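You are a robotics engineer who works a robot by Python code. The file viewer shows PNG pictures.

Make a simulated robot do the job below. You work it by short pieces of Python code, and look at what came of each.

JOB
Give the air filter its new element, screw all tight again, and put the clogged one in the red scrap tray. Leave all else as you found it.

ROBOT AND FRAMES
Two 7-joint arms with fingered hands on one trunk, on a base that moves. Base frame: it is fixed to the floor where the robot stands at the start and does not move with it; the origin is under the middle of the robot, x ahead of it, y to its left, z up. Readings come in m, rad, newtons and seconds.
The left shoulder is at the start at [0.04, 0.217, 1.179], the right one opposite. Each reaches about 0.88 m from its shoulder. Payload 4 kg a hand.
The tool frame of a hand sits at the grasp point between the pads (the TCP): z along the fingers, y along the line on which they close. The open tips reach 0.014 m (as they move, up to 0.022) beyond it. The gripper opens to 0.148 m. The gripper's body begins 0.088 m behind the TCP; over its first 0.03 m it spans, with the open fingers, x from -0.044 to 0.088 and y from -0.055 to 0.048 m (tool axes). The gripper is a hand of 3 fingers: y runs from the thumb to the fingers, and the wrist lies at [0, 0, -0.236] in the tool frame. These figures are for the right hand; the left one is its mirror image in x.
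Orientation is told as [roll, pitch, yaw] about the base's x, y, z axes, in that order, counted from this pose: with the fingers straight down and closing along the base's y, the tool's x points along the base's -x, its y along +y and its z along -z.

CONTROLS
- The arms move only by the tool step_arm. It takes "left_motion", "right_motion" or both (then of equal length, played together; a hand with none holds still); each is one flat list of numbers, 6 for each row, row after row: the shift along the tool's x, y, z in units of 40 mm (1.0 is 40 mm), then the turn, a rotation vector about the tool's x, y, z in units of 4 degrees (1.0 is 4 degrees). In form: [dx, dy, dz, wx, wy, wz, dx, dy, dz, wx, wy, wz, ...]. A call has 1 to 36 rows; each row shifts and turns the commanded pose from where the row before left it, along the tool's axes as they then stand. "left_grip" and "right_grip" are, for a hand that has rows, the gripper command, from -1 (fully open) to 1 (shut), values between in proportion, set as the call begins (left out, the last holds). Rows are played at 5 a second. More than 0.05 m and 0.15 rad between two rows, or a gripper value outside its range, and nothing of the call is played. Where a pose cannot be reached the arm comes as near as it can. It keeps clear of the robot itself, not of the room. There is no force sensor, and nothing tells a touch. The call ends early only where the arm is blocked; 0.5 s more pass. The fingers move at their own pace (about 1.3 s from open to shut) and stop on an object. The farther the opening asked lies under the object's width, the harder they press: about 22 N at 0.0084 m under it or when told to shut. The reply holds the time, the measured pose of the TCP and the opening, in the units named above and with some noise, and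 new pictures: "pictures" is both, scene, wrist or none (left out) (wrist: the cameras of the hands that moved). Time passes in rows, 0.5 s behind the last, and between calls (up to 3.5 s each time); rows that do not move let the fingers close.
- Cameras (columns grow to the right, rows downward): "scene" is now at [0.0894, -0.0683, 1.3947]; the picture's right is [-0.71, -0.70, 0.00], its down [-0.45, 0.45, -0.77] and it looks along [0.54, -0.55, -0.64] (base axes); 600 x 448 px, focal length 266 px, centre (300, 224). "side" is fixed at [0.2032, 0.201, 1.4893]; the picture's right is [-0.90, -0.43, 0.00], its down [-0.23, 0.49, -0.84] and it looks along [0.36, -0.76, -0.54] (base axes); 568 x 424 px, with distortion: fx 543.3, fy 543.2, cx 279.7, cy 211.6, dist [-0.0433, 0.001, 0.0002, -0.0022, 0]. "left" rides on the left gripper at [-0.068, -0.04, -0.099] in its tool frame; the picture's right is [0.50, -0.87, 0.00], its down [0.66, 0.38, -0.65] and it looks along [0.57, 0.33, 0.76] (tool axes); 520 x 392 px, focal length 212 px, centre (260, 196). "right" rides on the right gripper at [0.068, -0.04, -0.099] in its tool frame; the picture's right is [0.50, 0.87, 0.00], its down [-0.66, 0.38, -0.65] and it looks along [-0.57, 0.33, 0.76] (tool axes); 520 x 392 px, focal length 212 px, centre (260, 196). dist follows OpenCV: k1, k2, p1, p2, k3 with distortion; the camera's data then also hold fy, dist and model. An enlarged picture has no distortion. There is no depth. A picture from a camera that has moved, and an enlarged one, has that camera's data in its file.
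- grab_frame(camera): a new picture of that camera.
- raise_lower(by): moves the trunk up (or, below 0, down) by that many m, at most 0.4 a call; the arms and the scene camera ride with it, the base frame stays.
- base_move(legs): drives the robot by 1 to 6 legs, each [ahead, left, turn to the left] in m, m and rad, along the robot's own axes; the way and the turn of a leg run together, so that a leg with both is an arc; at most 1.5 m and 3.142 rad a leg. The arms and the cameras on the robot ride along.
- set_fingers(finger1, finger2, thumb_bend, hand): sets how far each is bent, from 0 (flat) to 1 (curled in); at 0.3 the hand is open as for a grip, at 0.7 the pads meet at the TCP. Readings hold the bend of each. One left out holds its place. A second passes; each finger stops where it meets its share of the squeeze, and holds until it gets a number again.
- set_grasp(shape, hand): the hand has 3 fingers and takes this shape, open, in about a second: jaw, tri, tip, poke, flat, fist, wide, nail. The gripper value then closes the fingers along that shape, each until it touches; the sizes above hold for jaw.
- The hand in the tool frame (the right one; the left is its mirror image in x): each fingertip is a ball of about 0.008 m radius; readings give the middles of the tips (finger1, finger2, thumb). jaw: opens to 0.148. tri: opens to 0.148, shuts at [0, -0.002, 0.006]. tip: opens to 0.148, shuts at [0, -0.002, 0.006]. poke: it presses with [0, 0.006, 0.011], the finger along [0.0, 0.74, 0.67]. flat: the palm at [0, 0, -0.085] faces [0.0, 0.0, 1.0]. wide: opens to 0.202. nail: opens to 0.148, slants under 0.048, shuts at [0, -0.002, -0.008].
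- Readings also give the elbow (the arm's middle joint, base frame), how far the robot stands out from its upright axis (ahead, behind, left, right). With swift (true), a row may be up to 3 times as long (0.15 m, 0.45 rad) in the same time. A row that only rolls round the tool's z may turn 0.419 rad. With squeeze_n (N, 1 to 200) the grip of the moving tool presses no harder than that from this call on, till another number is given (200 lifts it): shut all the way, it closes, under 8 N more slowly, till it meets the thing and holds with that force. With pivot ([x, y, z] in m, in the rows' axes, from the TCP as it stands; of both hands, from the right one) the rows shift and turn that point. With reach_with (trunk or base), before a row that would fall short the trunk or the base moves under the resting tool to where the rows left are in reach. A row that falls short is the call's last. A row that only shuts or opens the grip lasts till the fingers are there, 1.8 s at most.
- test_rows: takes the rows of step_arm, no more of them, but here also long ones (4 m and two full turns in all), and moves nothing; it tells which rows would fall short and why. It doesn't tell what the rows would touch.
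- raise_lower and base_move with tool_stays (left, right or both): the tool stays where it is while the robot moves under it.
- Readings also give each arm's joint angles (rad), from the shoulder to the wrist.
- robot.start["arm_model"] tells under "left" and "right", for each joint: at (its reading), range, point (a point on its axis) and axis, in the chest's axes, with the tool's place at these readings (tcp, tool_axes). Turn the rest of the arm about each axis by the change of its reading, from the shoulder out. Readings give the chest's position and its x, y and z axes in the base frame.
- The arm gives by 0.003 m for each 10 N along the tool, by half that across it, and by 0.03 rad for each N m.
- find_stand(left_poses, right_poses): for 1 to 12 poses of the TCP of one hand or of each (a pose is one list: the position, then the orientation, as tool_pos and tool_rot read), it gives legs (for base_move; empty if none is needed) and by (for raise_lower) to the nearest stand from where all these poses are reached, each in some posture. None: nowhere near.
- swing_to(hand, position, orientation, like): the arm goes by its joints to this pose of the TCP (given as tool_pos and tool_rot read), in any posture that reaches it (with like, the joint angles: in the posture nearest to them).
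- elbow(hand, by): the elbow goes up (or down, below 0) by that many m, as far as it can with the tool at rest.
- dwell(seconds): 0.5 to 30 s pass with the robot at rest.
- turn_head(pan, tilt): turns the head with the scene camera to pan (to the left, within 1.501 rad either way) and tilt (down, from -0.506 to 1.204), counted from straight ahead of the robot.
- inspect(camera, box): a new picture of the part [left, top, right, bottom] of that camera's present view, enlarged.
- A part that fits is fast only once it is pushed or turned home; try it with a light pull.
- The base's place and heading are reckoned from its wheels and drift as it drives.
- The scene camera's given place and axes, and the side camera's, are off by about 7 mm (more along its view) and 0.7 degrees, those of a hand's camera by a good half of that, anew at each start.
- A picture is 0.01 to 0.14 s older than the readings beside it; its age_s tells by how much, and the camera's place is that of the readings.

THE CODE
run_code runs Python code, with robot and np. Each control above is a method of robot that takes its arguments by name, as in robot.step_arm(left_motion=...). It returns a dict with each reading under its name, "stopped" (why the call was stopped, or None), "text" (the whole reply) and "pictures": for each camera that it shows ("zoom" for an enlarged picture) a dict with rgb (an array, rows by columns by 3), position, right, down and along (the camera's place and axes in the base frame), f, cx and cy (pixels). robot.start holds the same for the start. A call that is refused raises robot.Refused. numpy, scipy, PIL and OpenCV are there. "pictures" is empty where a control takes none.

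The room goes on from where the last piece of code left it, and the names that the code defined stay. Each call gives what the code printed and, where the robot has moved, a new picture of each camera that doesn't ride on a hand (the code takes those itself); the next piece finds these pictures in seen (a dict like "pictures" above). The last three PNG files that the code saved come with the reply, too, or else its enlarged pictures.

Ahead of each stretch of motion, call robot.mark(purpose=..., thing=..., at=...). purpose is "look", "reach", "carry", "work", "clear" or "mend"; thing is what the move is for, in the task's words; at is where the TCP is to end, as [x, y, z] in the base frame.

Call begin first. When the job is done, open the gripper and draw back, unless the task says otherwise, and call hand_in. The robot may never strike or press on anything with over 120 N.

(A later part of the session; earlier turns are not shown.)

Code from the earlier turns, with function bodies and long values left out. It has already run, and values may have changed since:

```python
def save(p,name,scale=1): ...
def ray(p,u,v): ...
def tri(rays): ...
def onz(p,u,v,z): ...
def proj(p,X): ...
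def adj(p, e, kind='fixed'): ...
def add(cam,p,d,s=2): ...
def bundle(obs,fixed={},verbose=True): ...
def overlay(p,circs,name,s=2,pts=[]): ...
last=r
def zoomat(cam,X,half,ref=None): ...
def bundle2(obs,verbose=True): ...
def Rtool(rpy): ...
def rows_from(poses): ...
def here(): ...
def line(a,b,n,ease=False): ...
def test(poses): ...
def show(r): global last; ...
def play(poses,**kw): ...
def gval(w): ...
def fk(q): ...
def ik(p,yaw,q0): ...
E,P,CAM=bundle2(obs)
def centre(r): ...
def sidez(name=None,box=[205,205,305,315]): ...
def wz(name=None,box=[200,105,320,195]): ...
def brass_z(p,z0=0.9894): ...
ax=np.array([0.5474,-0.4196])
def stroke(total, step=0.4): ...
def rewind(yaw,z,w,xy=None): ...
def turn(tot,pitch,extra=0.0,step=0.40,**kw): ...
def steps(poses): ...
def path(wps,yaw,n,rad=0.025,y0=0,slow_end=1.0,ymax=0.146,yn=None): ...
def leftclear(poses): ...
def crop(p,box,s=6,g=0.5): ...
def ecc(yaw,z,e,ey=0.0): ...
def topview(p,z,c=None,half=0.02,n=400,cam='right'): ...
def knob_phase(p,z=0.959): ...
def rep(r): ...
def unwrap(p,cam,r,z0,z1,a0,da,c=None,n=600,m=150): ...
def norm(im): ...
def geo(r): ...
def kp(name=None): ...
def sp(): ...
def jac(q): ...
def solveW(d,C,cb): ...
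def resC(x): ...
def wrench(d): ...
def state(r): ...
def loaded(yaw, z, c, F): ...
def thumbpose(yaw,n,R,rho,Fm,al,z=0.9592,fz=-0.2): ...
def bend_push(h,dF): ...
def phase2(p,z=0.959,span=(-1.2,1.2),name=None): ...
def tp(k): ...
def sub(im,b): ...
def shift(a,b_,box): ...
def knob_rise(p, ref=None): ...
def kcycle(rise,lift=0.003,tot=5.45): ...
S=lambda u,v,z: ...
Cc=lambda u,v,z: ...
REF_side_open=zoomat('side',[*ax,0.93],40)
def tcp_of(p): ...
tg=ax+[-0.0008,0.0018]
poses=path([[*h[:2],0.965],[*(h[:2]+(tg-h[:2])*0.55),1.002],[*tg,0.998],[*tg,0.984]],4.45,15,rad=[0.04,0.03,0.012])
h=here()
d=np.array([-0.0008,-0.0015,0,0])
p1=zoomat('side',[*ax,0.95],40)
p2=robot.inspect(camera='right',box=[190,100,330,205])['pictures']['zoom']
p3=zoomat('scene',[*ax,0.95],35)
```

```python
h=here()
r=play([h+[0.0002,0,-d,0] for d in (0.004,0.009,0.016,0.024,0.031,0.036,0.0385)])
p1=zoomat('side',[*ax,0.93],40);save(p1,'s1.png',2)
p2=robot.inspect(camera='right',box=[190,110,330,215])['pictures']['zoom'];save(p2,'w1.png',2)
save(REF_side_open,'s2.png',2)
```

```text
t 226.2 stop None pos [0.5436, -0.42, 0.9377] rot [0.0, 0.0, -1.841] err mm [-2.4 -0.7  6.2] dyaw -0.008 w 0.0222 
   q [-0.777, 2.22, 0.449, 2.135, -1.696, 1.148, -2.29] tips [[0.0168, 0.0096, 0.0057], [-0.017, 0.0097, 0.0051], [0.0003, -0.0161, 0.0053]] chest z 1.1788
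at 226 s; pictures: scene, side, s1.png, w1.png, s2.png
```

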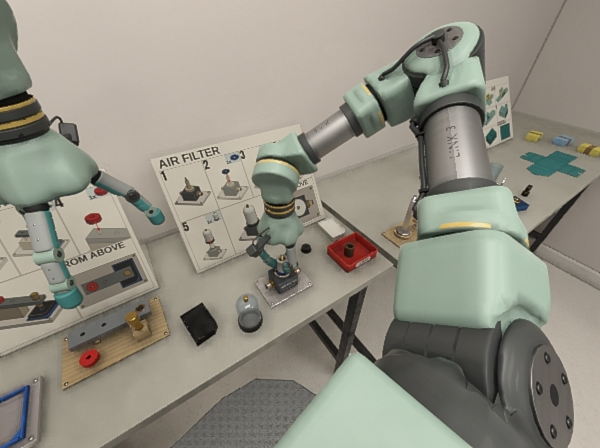

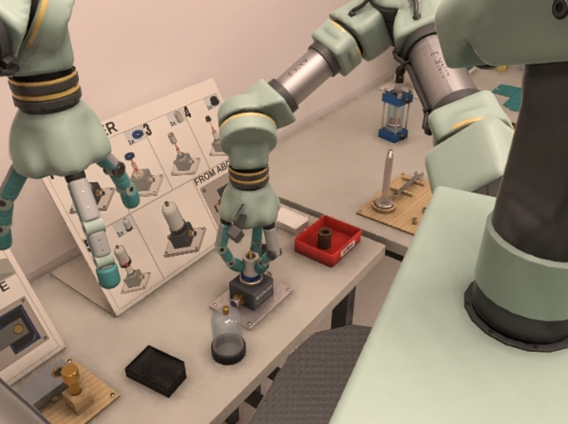

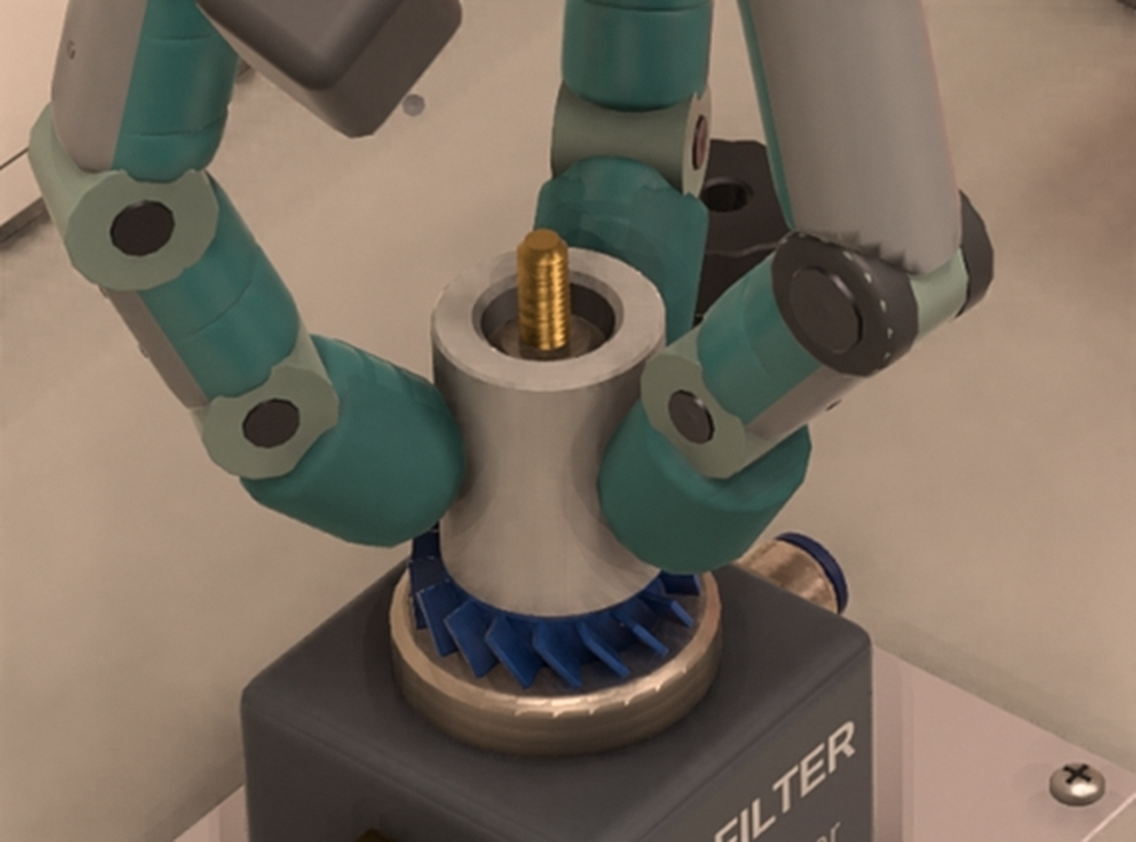

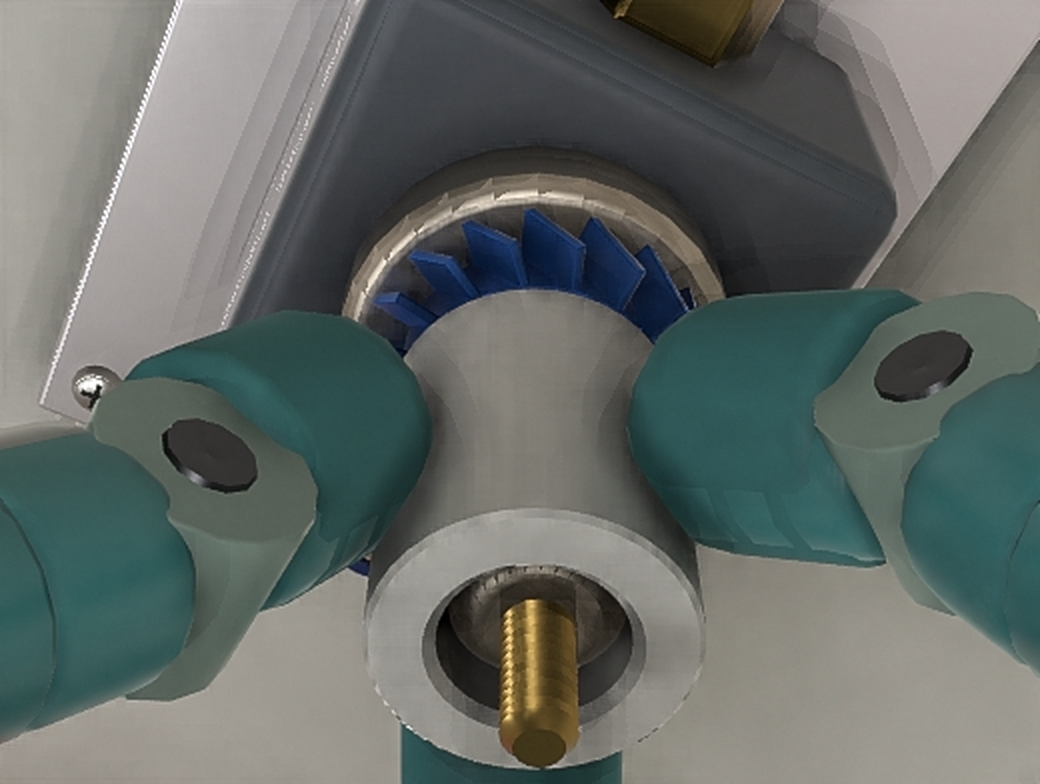

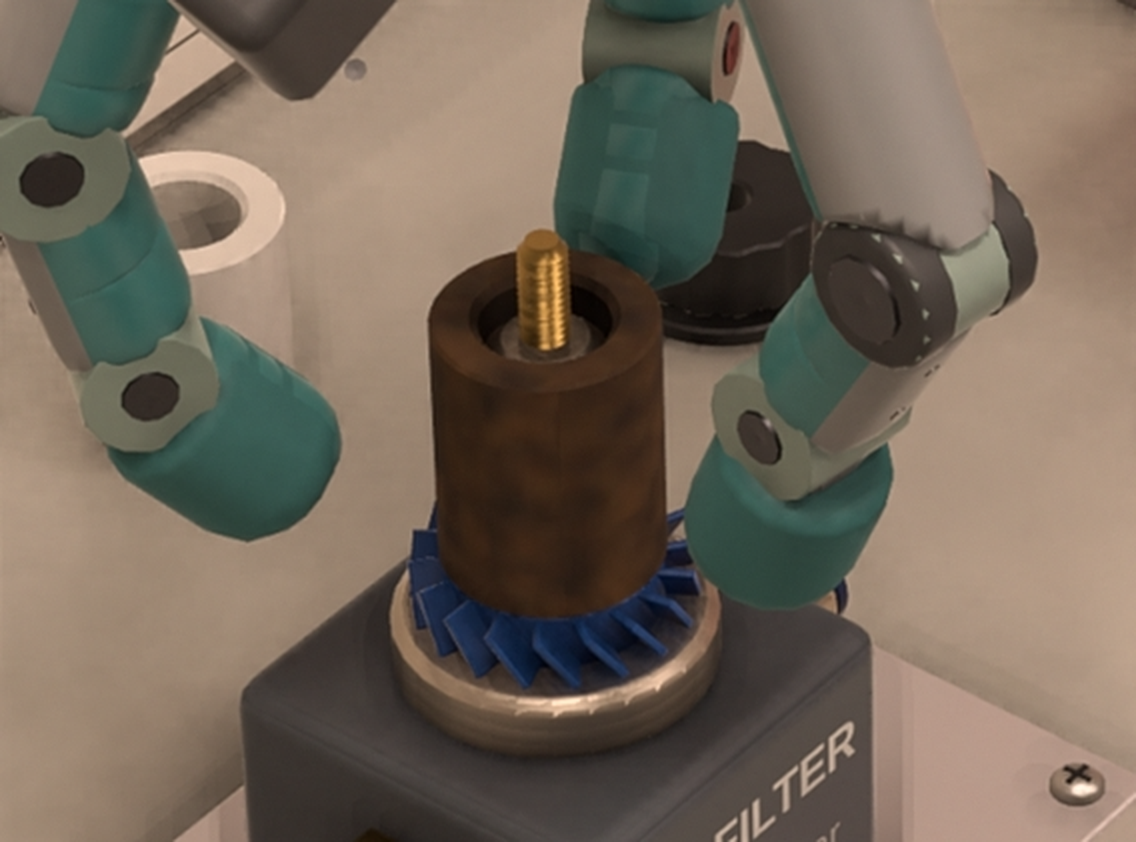

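```python
robot.mark(purpose='reach',thing='knob',at=[0.589,-0.5455,0.865])
h=here();kt=np.array([0.590,-0.5440])
P1=path([[*h[:2],0.982],[*(h[:2]+(kt-h[:2])*0.8),0.972],[*kt,0.884]],4.05,14,rad=[0.02,0.05],y0=3)
poses=[h+[0,0,0.001,0]]+P1;print(np.round(poses,3))
r=play(poses,right_grip=gval(0.046))
```

```text
[[ 0.546 -0.419  0.932  4.45 ]
 [ 0.546 -0.419  0.937  4.45 ]
 [ 0.546 -0.419  0.948  4.45 ]
 [ 0.546 -0.419  0.963  4.45 ]
 [ 0.549 -0.426  0.978  4.414]
 [ 0.555 -0.445  0.979  4.377]
 [ 0.563 -0.466  0.977  4.341]
 [ 0.57  -0.487  0.974  4.305]
 [ 0.577 -0.507  0.965  4.268]
 [ 0.582 -0.522  0.95   4.232]
 [ 0.585 -0.53   0.931  4.195]
 [ 0.587 -0.535  0.914  4.159]
 [ 0.588 -0.539  0.9    4.123]
 [ 0.589 -0.542  0.89   4.086]
 [ 0.59  -0.544  0.884  4.05 ]]
t 229.7 stop None pos [0.5871, -0.545, 0.8867] rot [-0.002, 0.002, -2.241] err mm [-2.9 -1.   2.7] dyaw -0.008 w 0.0466 
   q [-0.909, 2.093, 0.393, 1.735, -1.614, 1.131, -2.365] tips [[0.0271, 0.0147, 0.005], [-0.0275, 0.0157, 0.0066], [-0.0001, -0.031, 0.006]] chest z 1.1804
at 230 s; pictures: scene, side
```

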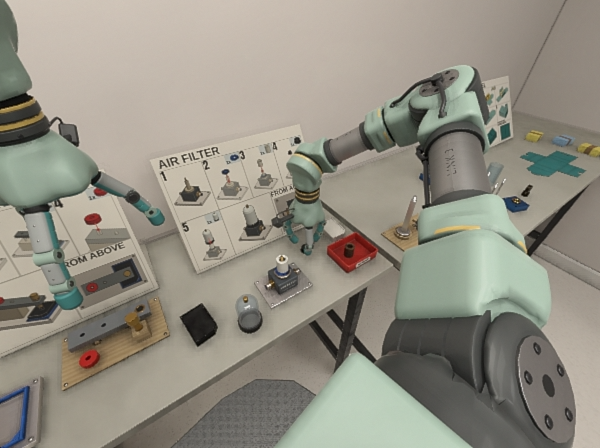

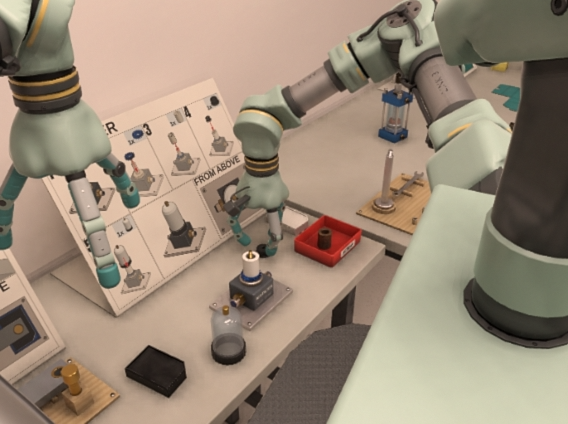

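```python
p1=zoomat('side',[0.57,-0.49,0.9],55);save(p1,'s1.png',2)
p2=robot.inspect(camera='right',box=[190,100,330,205])['pictures']['zoom'];save(p2,'w1.png',2)
print(np.round(tcp_of(robot.grab_frame(camera='right')['pictures']['right'])[0],4))
```

```text
[ 0.5901 -0.5452  0.8865]
at 230 s; pictures: s1.png, w1.png
```

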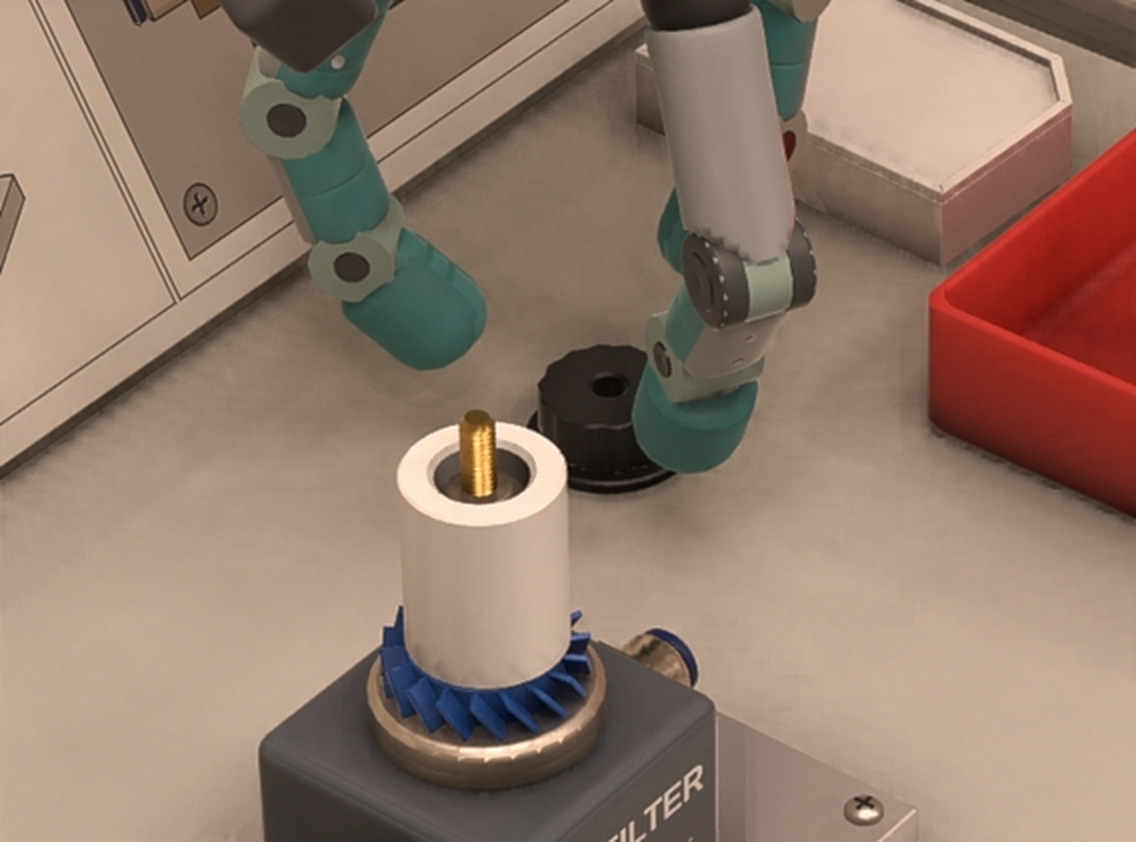

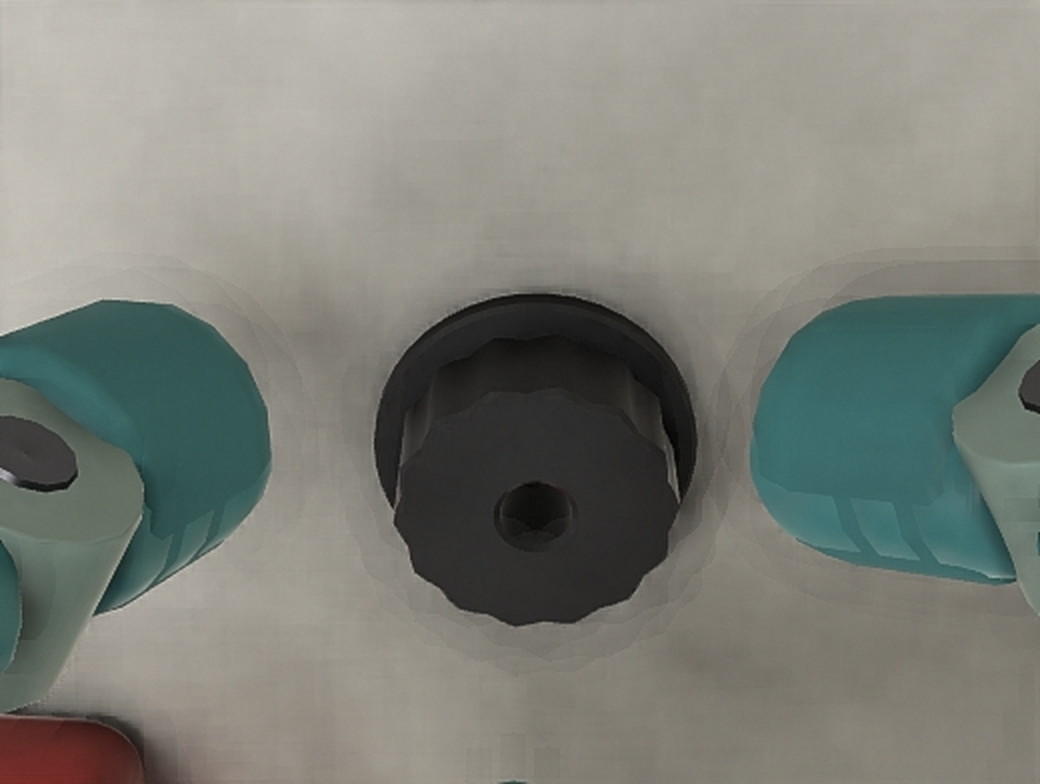

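```python
K=onz(CAM('right',p2),534/2,516/2,0.865);print(K,tri([ray(CAM('right',p2),534/2,516/2),ray(CAM('side',p1),608/2,385/2)]))
T=tcp_of(p2)[0];T=(T+np.array(last['right_tool_pos']))/2;print(T,K-T)
Rr=Rtool([0,0,here()[3]]);want=K-Rr@[0,0.001,0];d=np.clip((want-T)[:2],-0.003,0.003)+[-0.0012,0];print(d)
h=here();dz=T[2]-0.8662
r=play([h+[*d*0.6,-0.004,0],h+[*d,-0.011,0],h+[*d,-0.017,0],h+[*d,-dz,0]])
p2=robot.inspect(camera='right',box=[190,110,330,215])['pictures']['zoom'];save(p2,'w0.png',2)
print(np.round(tcp_of(p2)[0],4))
```

```text
[ 0.5925 -0.5462  0.865 ] (array([ 0.5917, -0.5496,  0.8609]), [0.0007027368137480344, 0.0007027368137479948])
[ 0.5886 -0.5451  0.8866] [ 0.0039 -0.0011 -0.0216]
[ 0.0018 -0.0005]
t 230.8 stop None pos [0.5898, -0.5465, 0.8654] rot [-0.002, 0.002, -2.241] err mm [-2.  -2.   1.8] dyaw -0.008 w 0.0466 
   q [-0.979, 2.105, 0.408, 1.71, -1.607, 1.075, -2.344] tips [[0.0271, 0.0147, 0.005], [-0.0275, 0.0157, 0.0066], [-0.0001, -0.031, 0.006]] chest z 1.1804
[ 0.592  -0.5449  0.8662]
at 231 s; pictures: scene, side, w0.png
```

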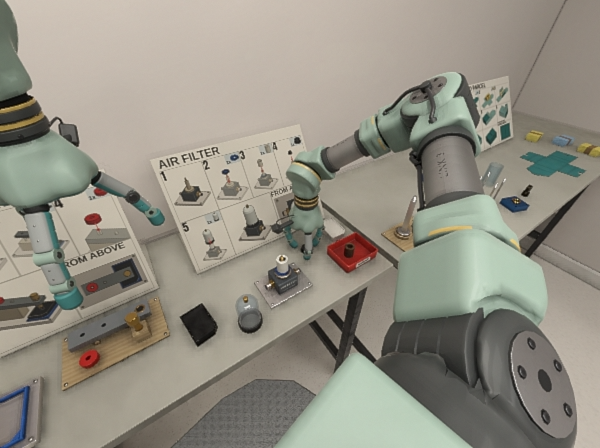

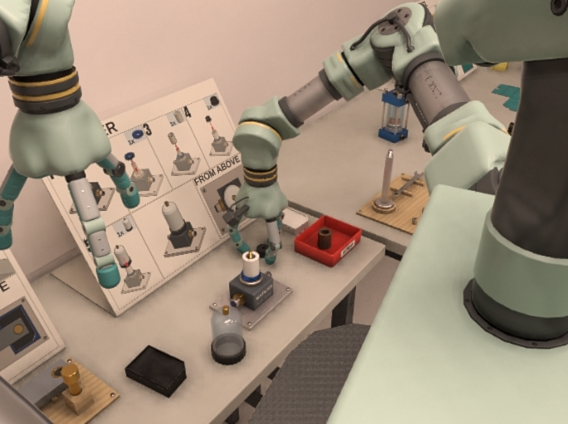

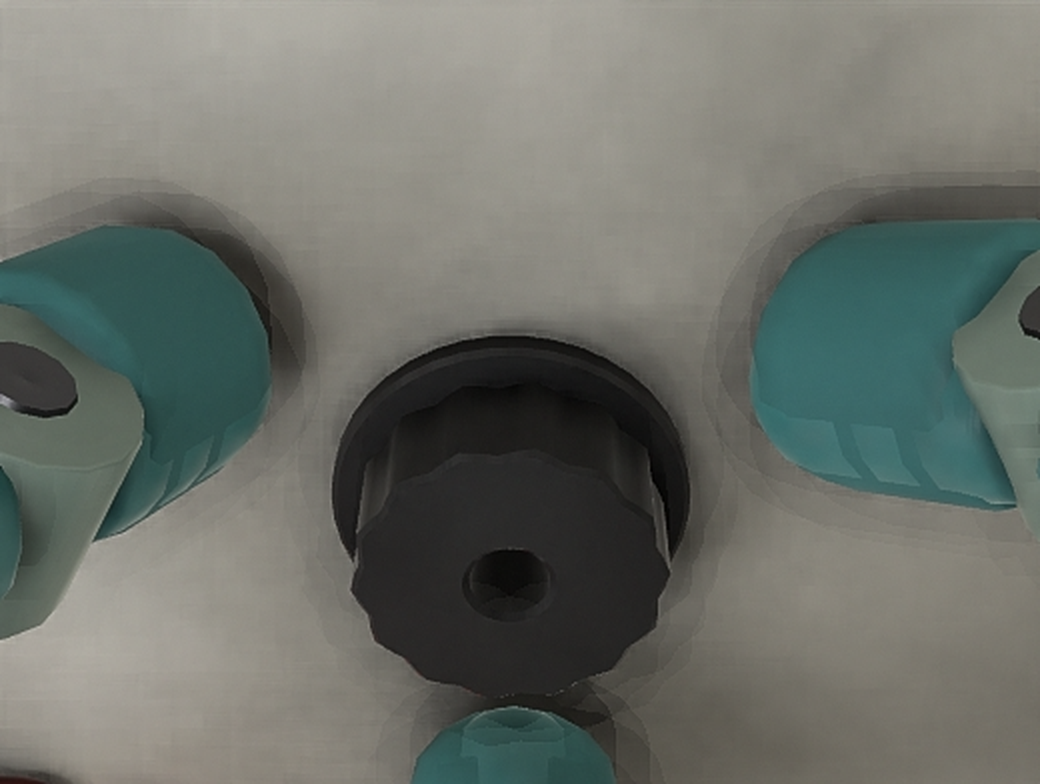

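```python
e=here()+[0.0,0,-0.002,0]
r=play([e,e,e],right_grip=1,squeeze_n=12)
```

```text
t 232.0 stop None pos [0.5904, -0.546, 0.8651] rot [0.0, 0.0, -2.241] err mm [-1.4 -1.5  3.5] dyaw -0.008 w 0.0244 
   q [-0.984, 2.107, 0.41, 1.707, -1.607, 1.072, -2.344] tips [[0.0189, 0.0104, 0.0053], [-0.0169, 0.0092, 0.0064], [-0.0002, -0.0195, 0.0061]] chest z 1.1804
at 232 s; pictures: scene, side
```

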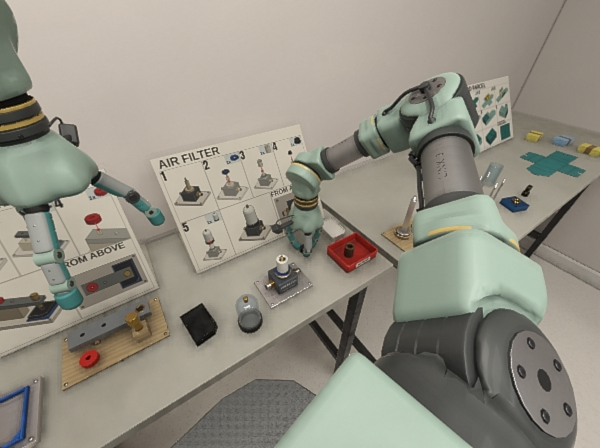

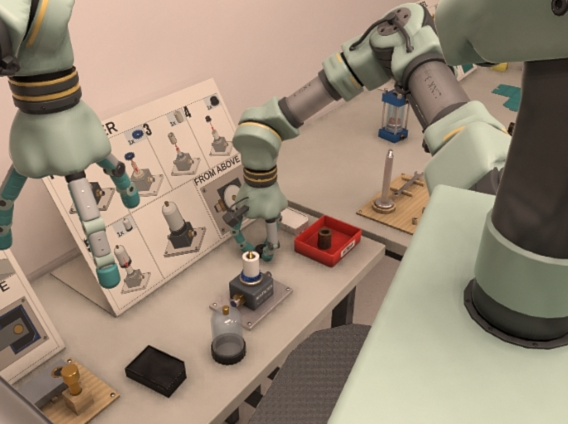

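```python
p2=robot.inspect(camera='right',box=[190,110,330,215])['pictures']['zoom'];save(p2,'w0.png',2)
p1=zoomat('side',[0.59,-0.546,0.865],35);save(p1,'s1.png',2)
p3=zoomat('scene',[0.59,-0.546,0.865],30);save(p3,'c1.png',2)
print(np.round(tcp_of(p2)[0],4))
```

```text
[ 0.5917 -0.5464  0.8648]
at 232 s; pictures: w0.png, s1.png, c1.png
```

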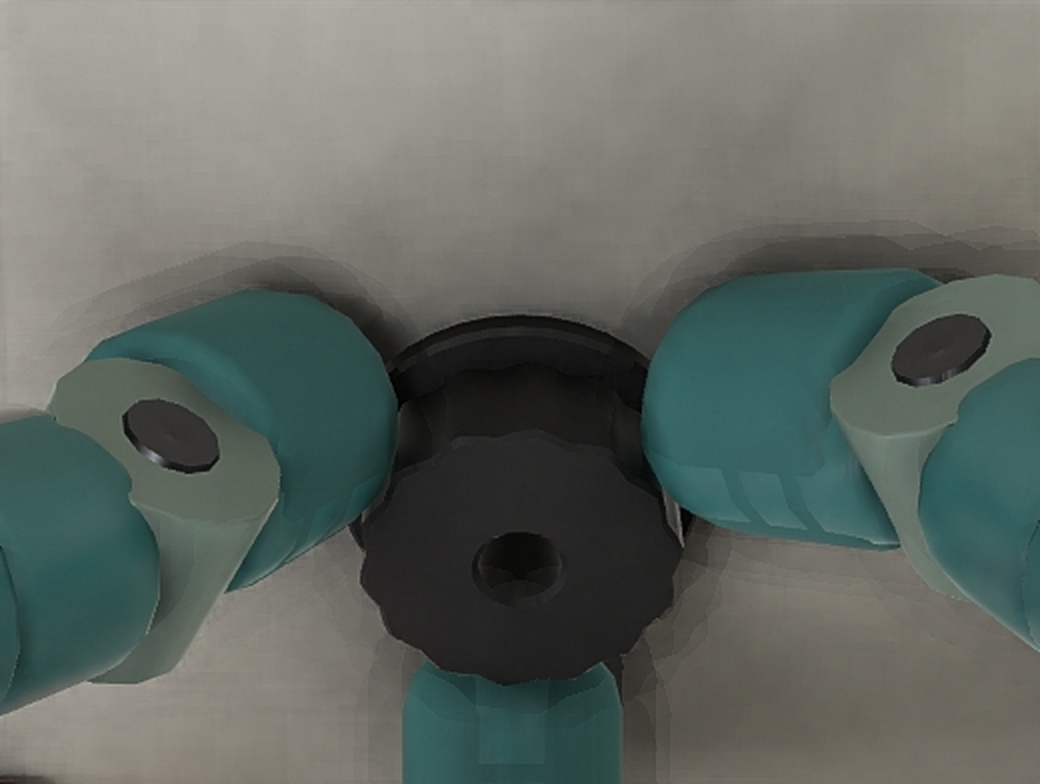

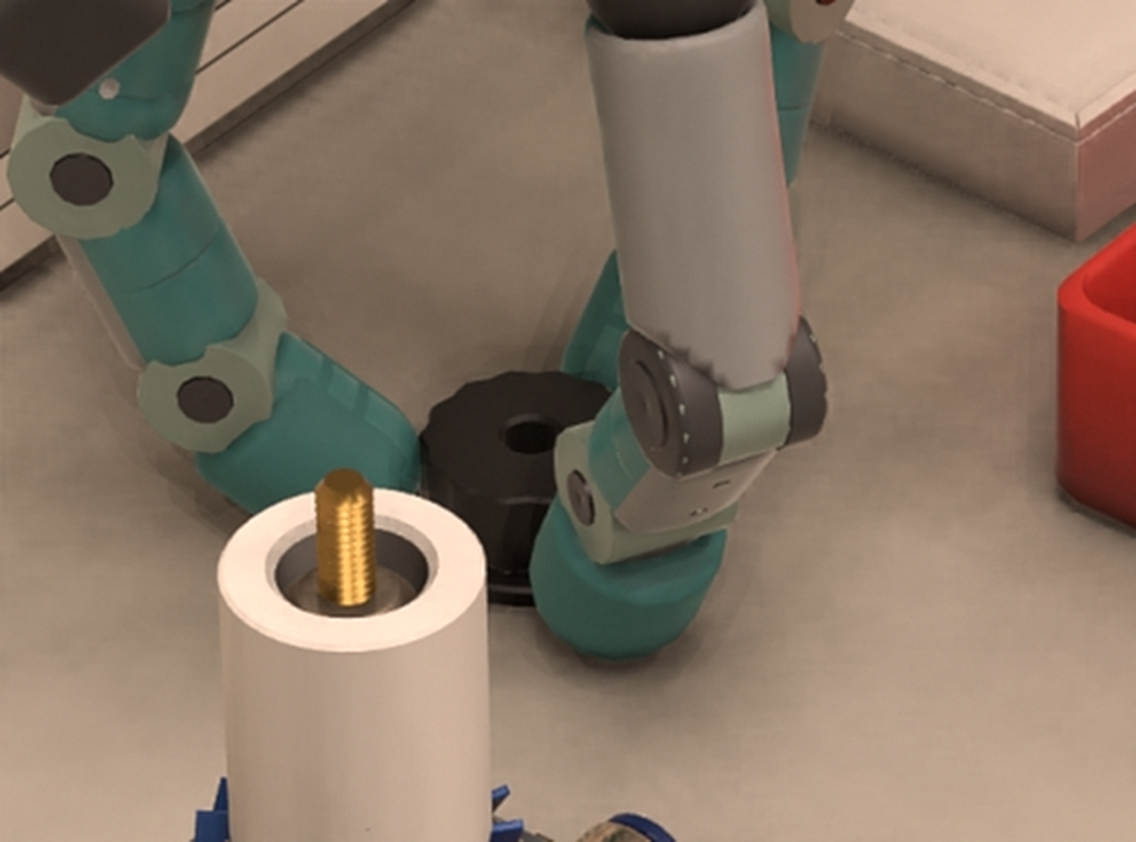

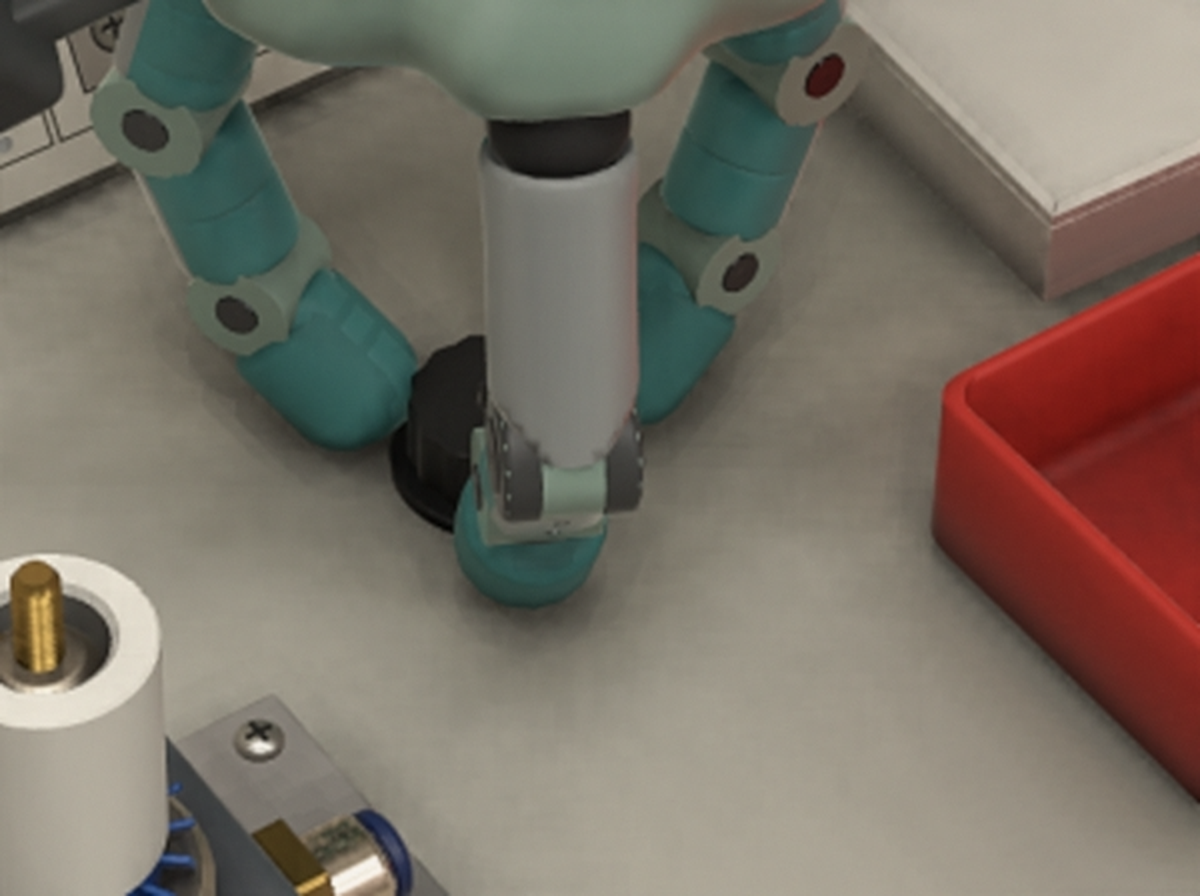

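```python
robot.mark(purpose='carry',thing='knob',at=[*ax,0.963])
h=here();tg=np.array([0.5473,-0.4194])
poses=path([[*h[:2],0.945],[*(h[:2]+(tg-h[:2])*0.55),0.99],[*tg,0.986],[*tg,0.972]],4.85,17,rad=[0.04,0.03,0.012],y0=3,yn=15)
print(np.round(poses,3));test(poses)
r=play(poses)
```

```text
[[ 0.592 -0.544  0.866  4.05 ]
 [ 0.592 -0.544  0.874  4.05 ]
 [ 0.592 -0.544  0.885  4.05 ]
 [ 0.592 -0.544  0.898  4.117]
 [ 0.592 -0.544  0.914  4.183]
 [ 0.59  -0.541  0.93   4.25 ]
 [ 0.588 -0.533  0.946  4.317]
 [ 0.583 -0.521  0.96   4.383]
 [ 0.578 -0.506  0.97   4.45 ]
 [ 0.572 -0.49   0.98   4.517]
 [ 0.567 -0.474  0.986  4.583]
 [ 0.561 -0.458  0.988  4.65 ]
 [ 0.556 -0.444  0.988  4.717]
 [ 0.551 -0.431  0.987  4.783]
 [ 0.548 -0.421  0.984  4.85 ]
 [ 0.547 -0.419  0.977  4.85 ]
 [ 0.547 -0.419  0.972  4.85 ]]
every row is in reach
right fingertips at the last pose, as now bent (base frame): [[0.553, -0.4, 0.969], [0.558, -0.436, 0.969], [0.527, -0.423, 0.969]]
t 235.8 stop None pos [0.545, -0.4189, 0.9742] rot [-0.001, -0.002, -1.44] err mm [-2.3  0.5  2.2] dyaw -0.007 w 0.0232 
   q [-0.668, 2.236, 0.443, 2.129, -1.614, 1.22, -2.766] tips [[0.0174, 0.0094, 0.0043], [-0.0157, 0.0092, 0.0044], [-0.0008, -0.0169, 0.0055]] chest z 1.1791
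at 236 s; pictures: scene, side
```

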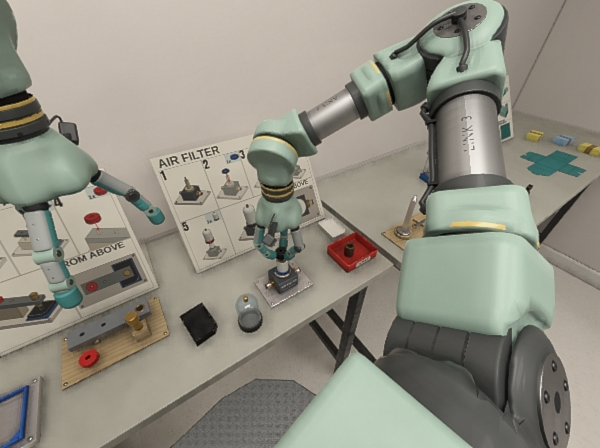

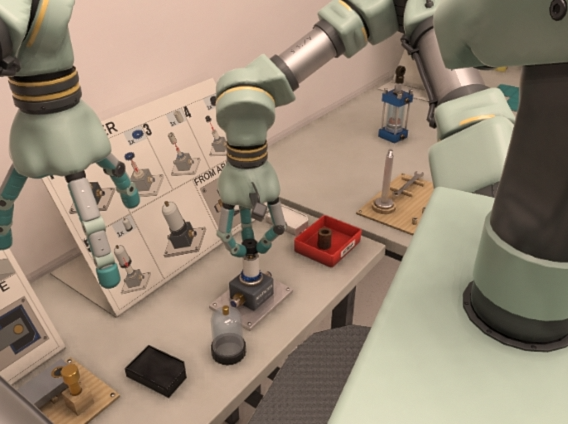

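```python
p1=zoomat('side',[*ax,0.955],35);save(p1,'s1.png',2)
p2=robot.inspect(camera='right',box=[190,105,330,210])['pictures']['zoom'];save(p2,'w1.png',2)
p3=zoomat('scene',[*ax,0.955],30);save(p3,'c1.png',2)
print(np.round(tcp_of(p2)[0],4))
```

```text
[ 0.548  -0.4187  0.9754]
at 236 s; pictures: s1.png, w1.png, c1.png
```

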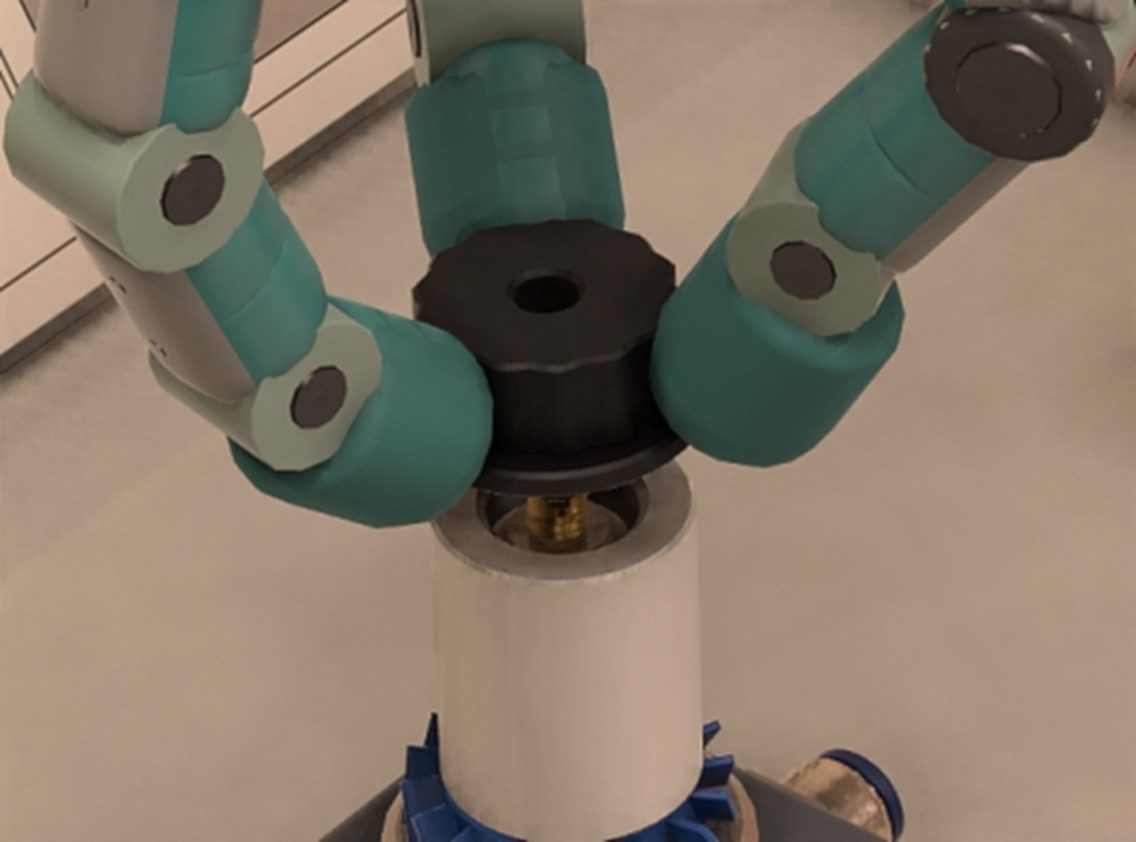

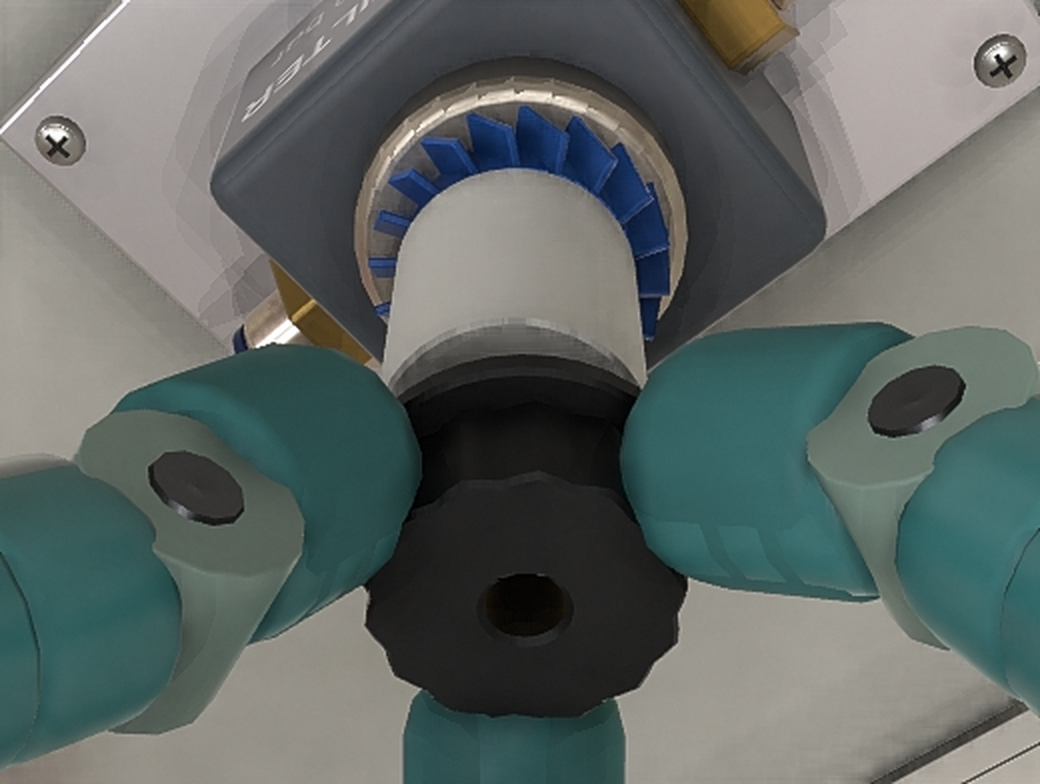

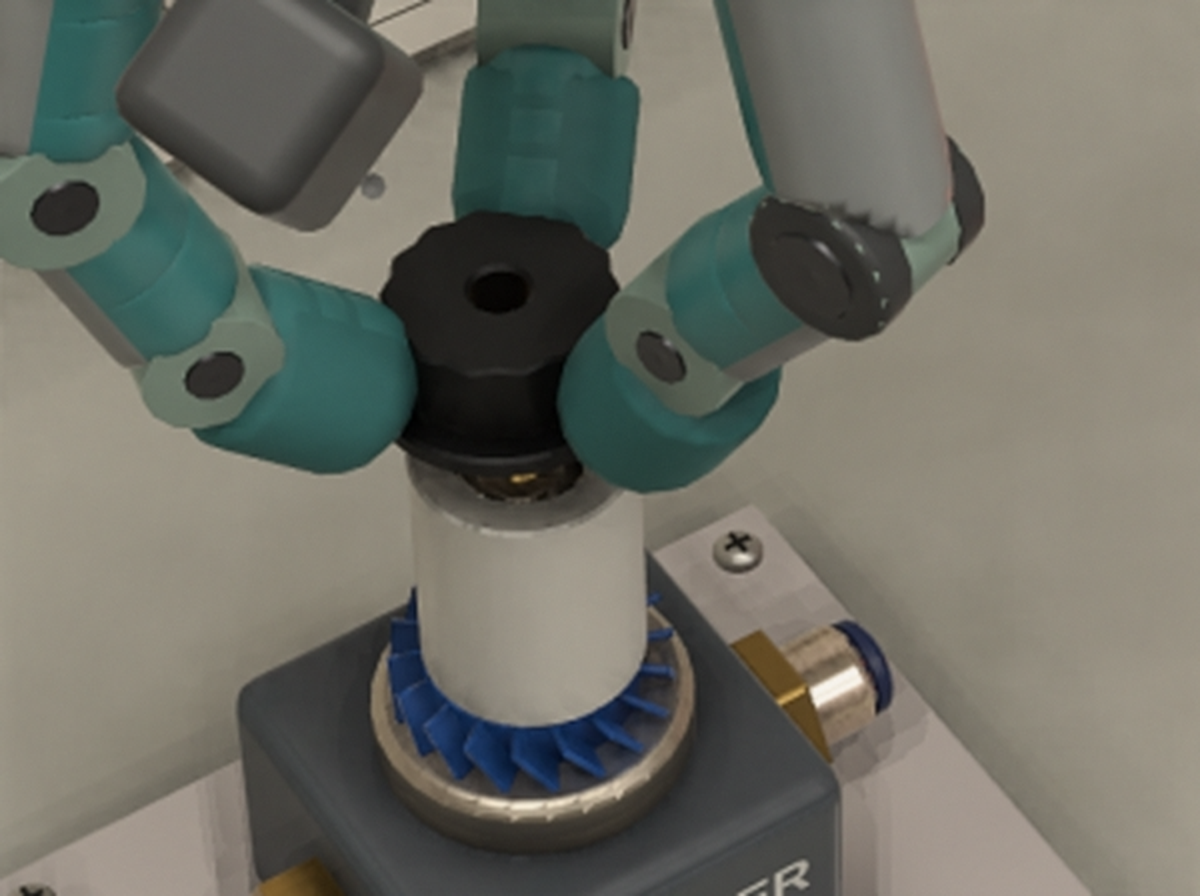

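```python
ps=zoomat('side',[*ax,0.94],45);pc=zoomat('scene',[*ax,0.94],32);pw=robot.inspect(camera='right',box=[190,105,330,210])['pictures']['zoom']
for nm,cam,p in (('o_s.png','side',ps),('o_c.png','scene',pc),('o_w.png','right',pw)):
    q=CAM(cam,p);q=dict(q);q['rgb']=(255*(p['rgb']/255.)**0.75).astype(np.uint8)
    overlay(q,[(ax,0.903,0.0192),(ax,0.9738,0.0038),(ax,0.9738,0.013),(ax,0.945,0.013),(ax,0.9598,0.0157)],nm,2)
    print(cam,[np.round(proj(q,[*ax,z])*2,1) for z in (0.903,0.945,0.9738)])
```

```text
side [array([556.3, 646.7]), array([547.7, 394.9]), array([541.7, 214.6])]
scene [array([542.4, 592.1]), array([529. , 368.4]), array([519.1, 203.1])]
right [array([501.6, 231.4]), array([496. , 423.7]), array([490.5, 610.4])]
at 236 s; pictures: o_s.png, o_c.png, o_w.png
```

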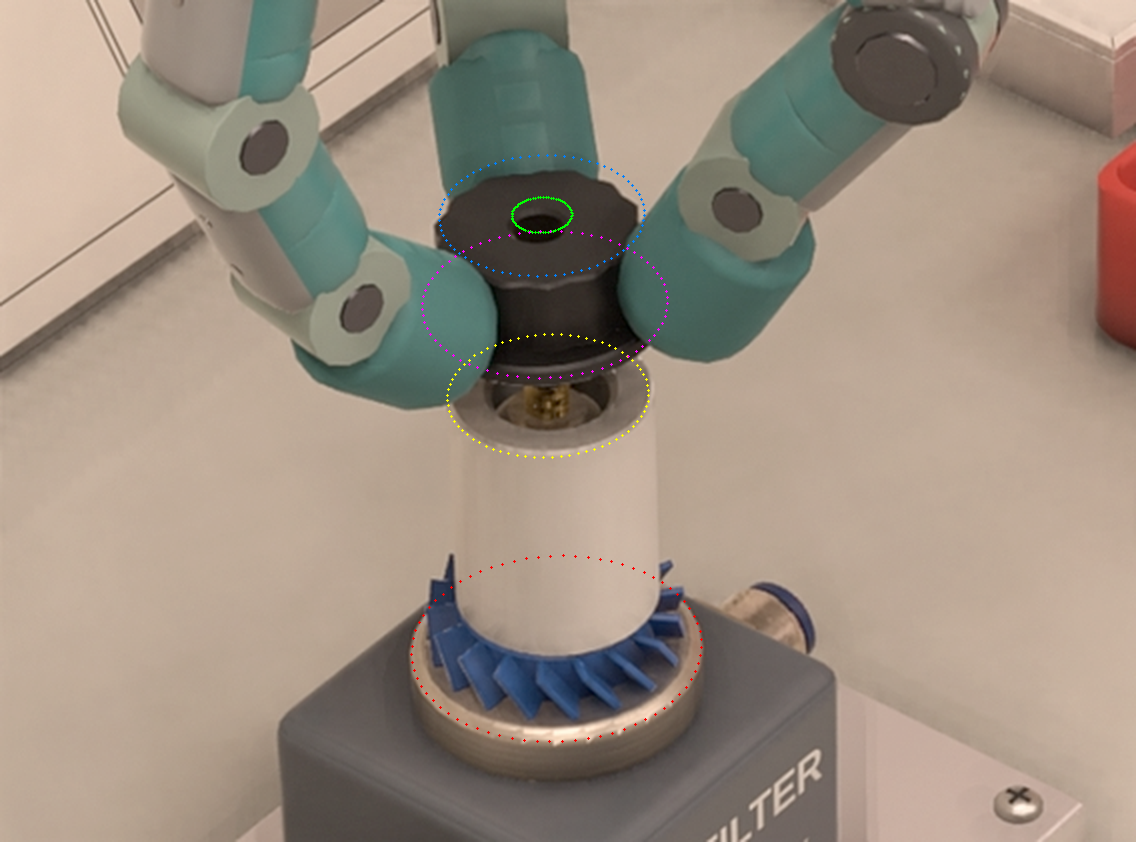

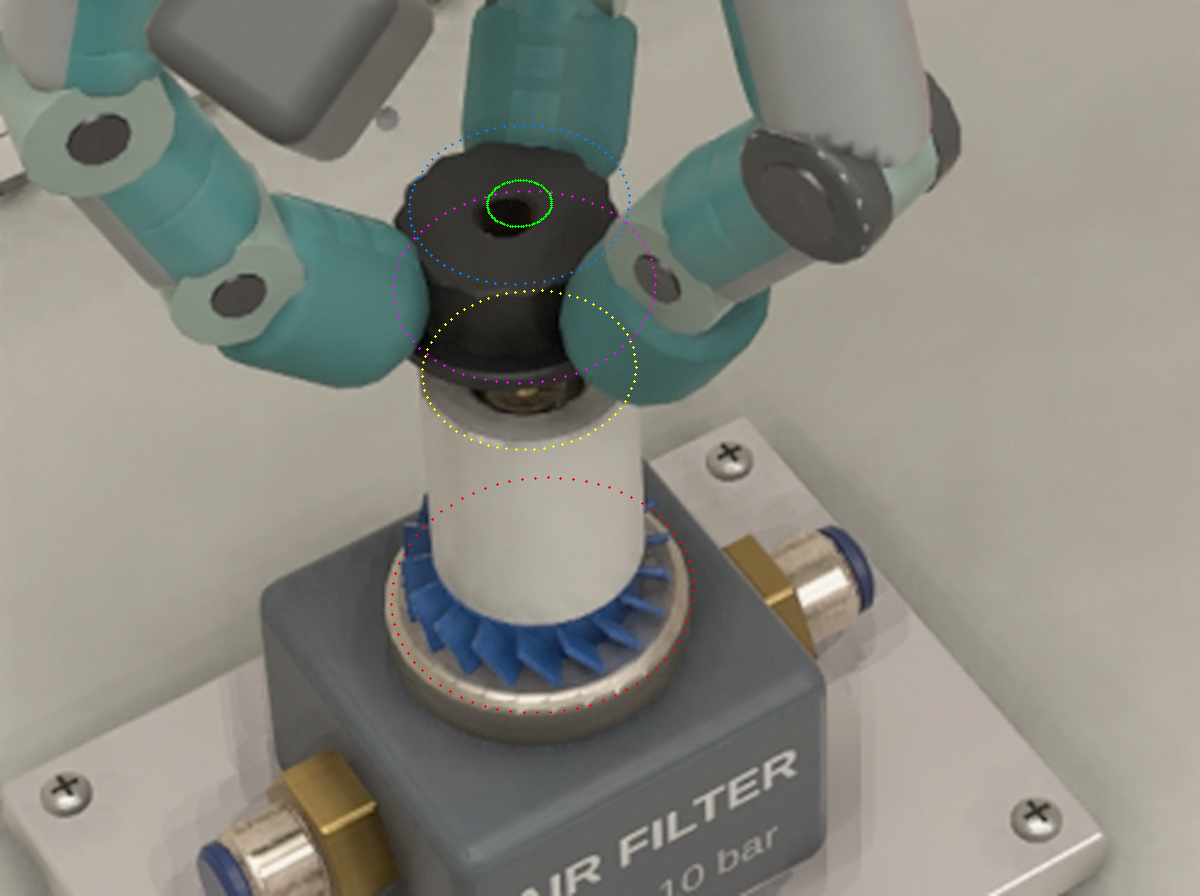

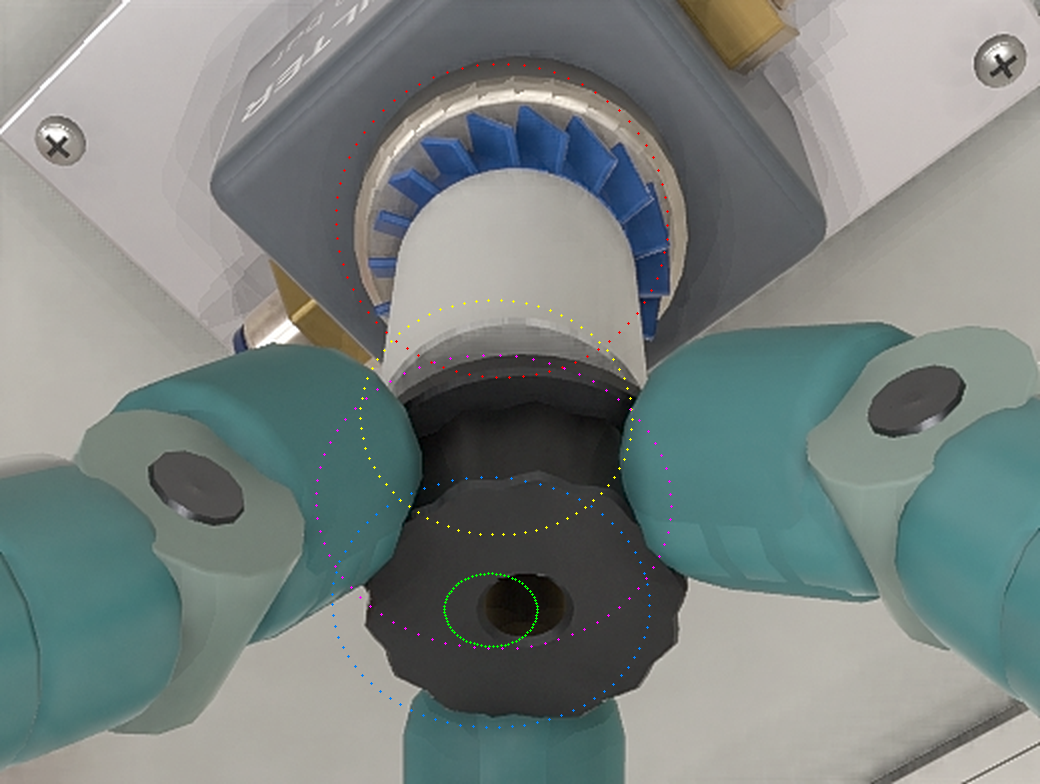

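```python
h=here();d=np.array([0.0004,-0.0014,0,0])
r=play([h+d*0.8+[0,0,-0.001,0],h+d+[0,0,-0.003,0],h+d+[0,0,-0.006,0],h+d+[0,0,-0.009,0],h+d+[0,0,-0.011,0]]);geo(r)
N=[sidez() for _ in range(3)];A=np.mean([n['rgb'] for n in N],0);print('rise',knob_rise(A))
p1=zoomat('side',[*ax,0.955],35);save(p1,'s1.png',2)
p2=robot.inspect(camera='right',box=[190,105,330,210])['pictures']['zoom'];save(p2,'w1.png',2)
```

```text
t 237.2 stop None pos [0.5465, -0.421, 0.964] rot [0.0, -0.002, -1.44] err mm [-1.2 -0.2  3. ] dyaw -0.007 w 0.0232 
   q [-0.695, 2.232, 0.436, 2.124, -1.63, 1.197, -2.756] tips [[0.0174, 0.0091, 0.0048], [-0.0147, 0.0089, 0.0053], [-0.0006, -0.0182, 0.0057]] chest z 1.1791
   give [-0.  -1.2 -3. ] c [1.3 1.1] [('f1', 26, np.float64(18.0), np.float64(0.9592)), ('f2', 154, np.float64(17.8), np.float64(0.9587)), ('th', -96, np.float64(19.4), np.float64(0.9583))] [0.64, 0.65, 0.64]
rise (np.float64(3.72), -1, 0.81)
at 237 s; pictures: scene, side, s1.png, w1.png
```

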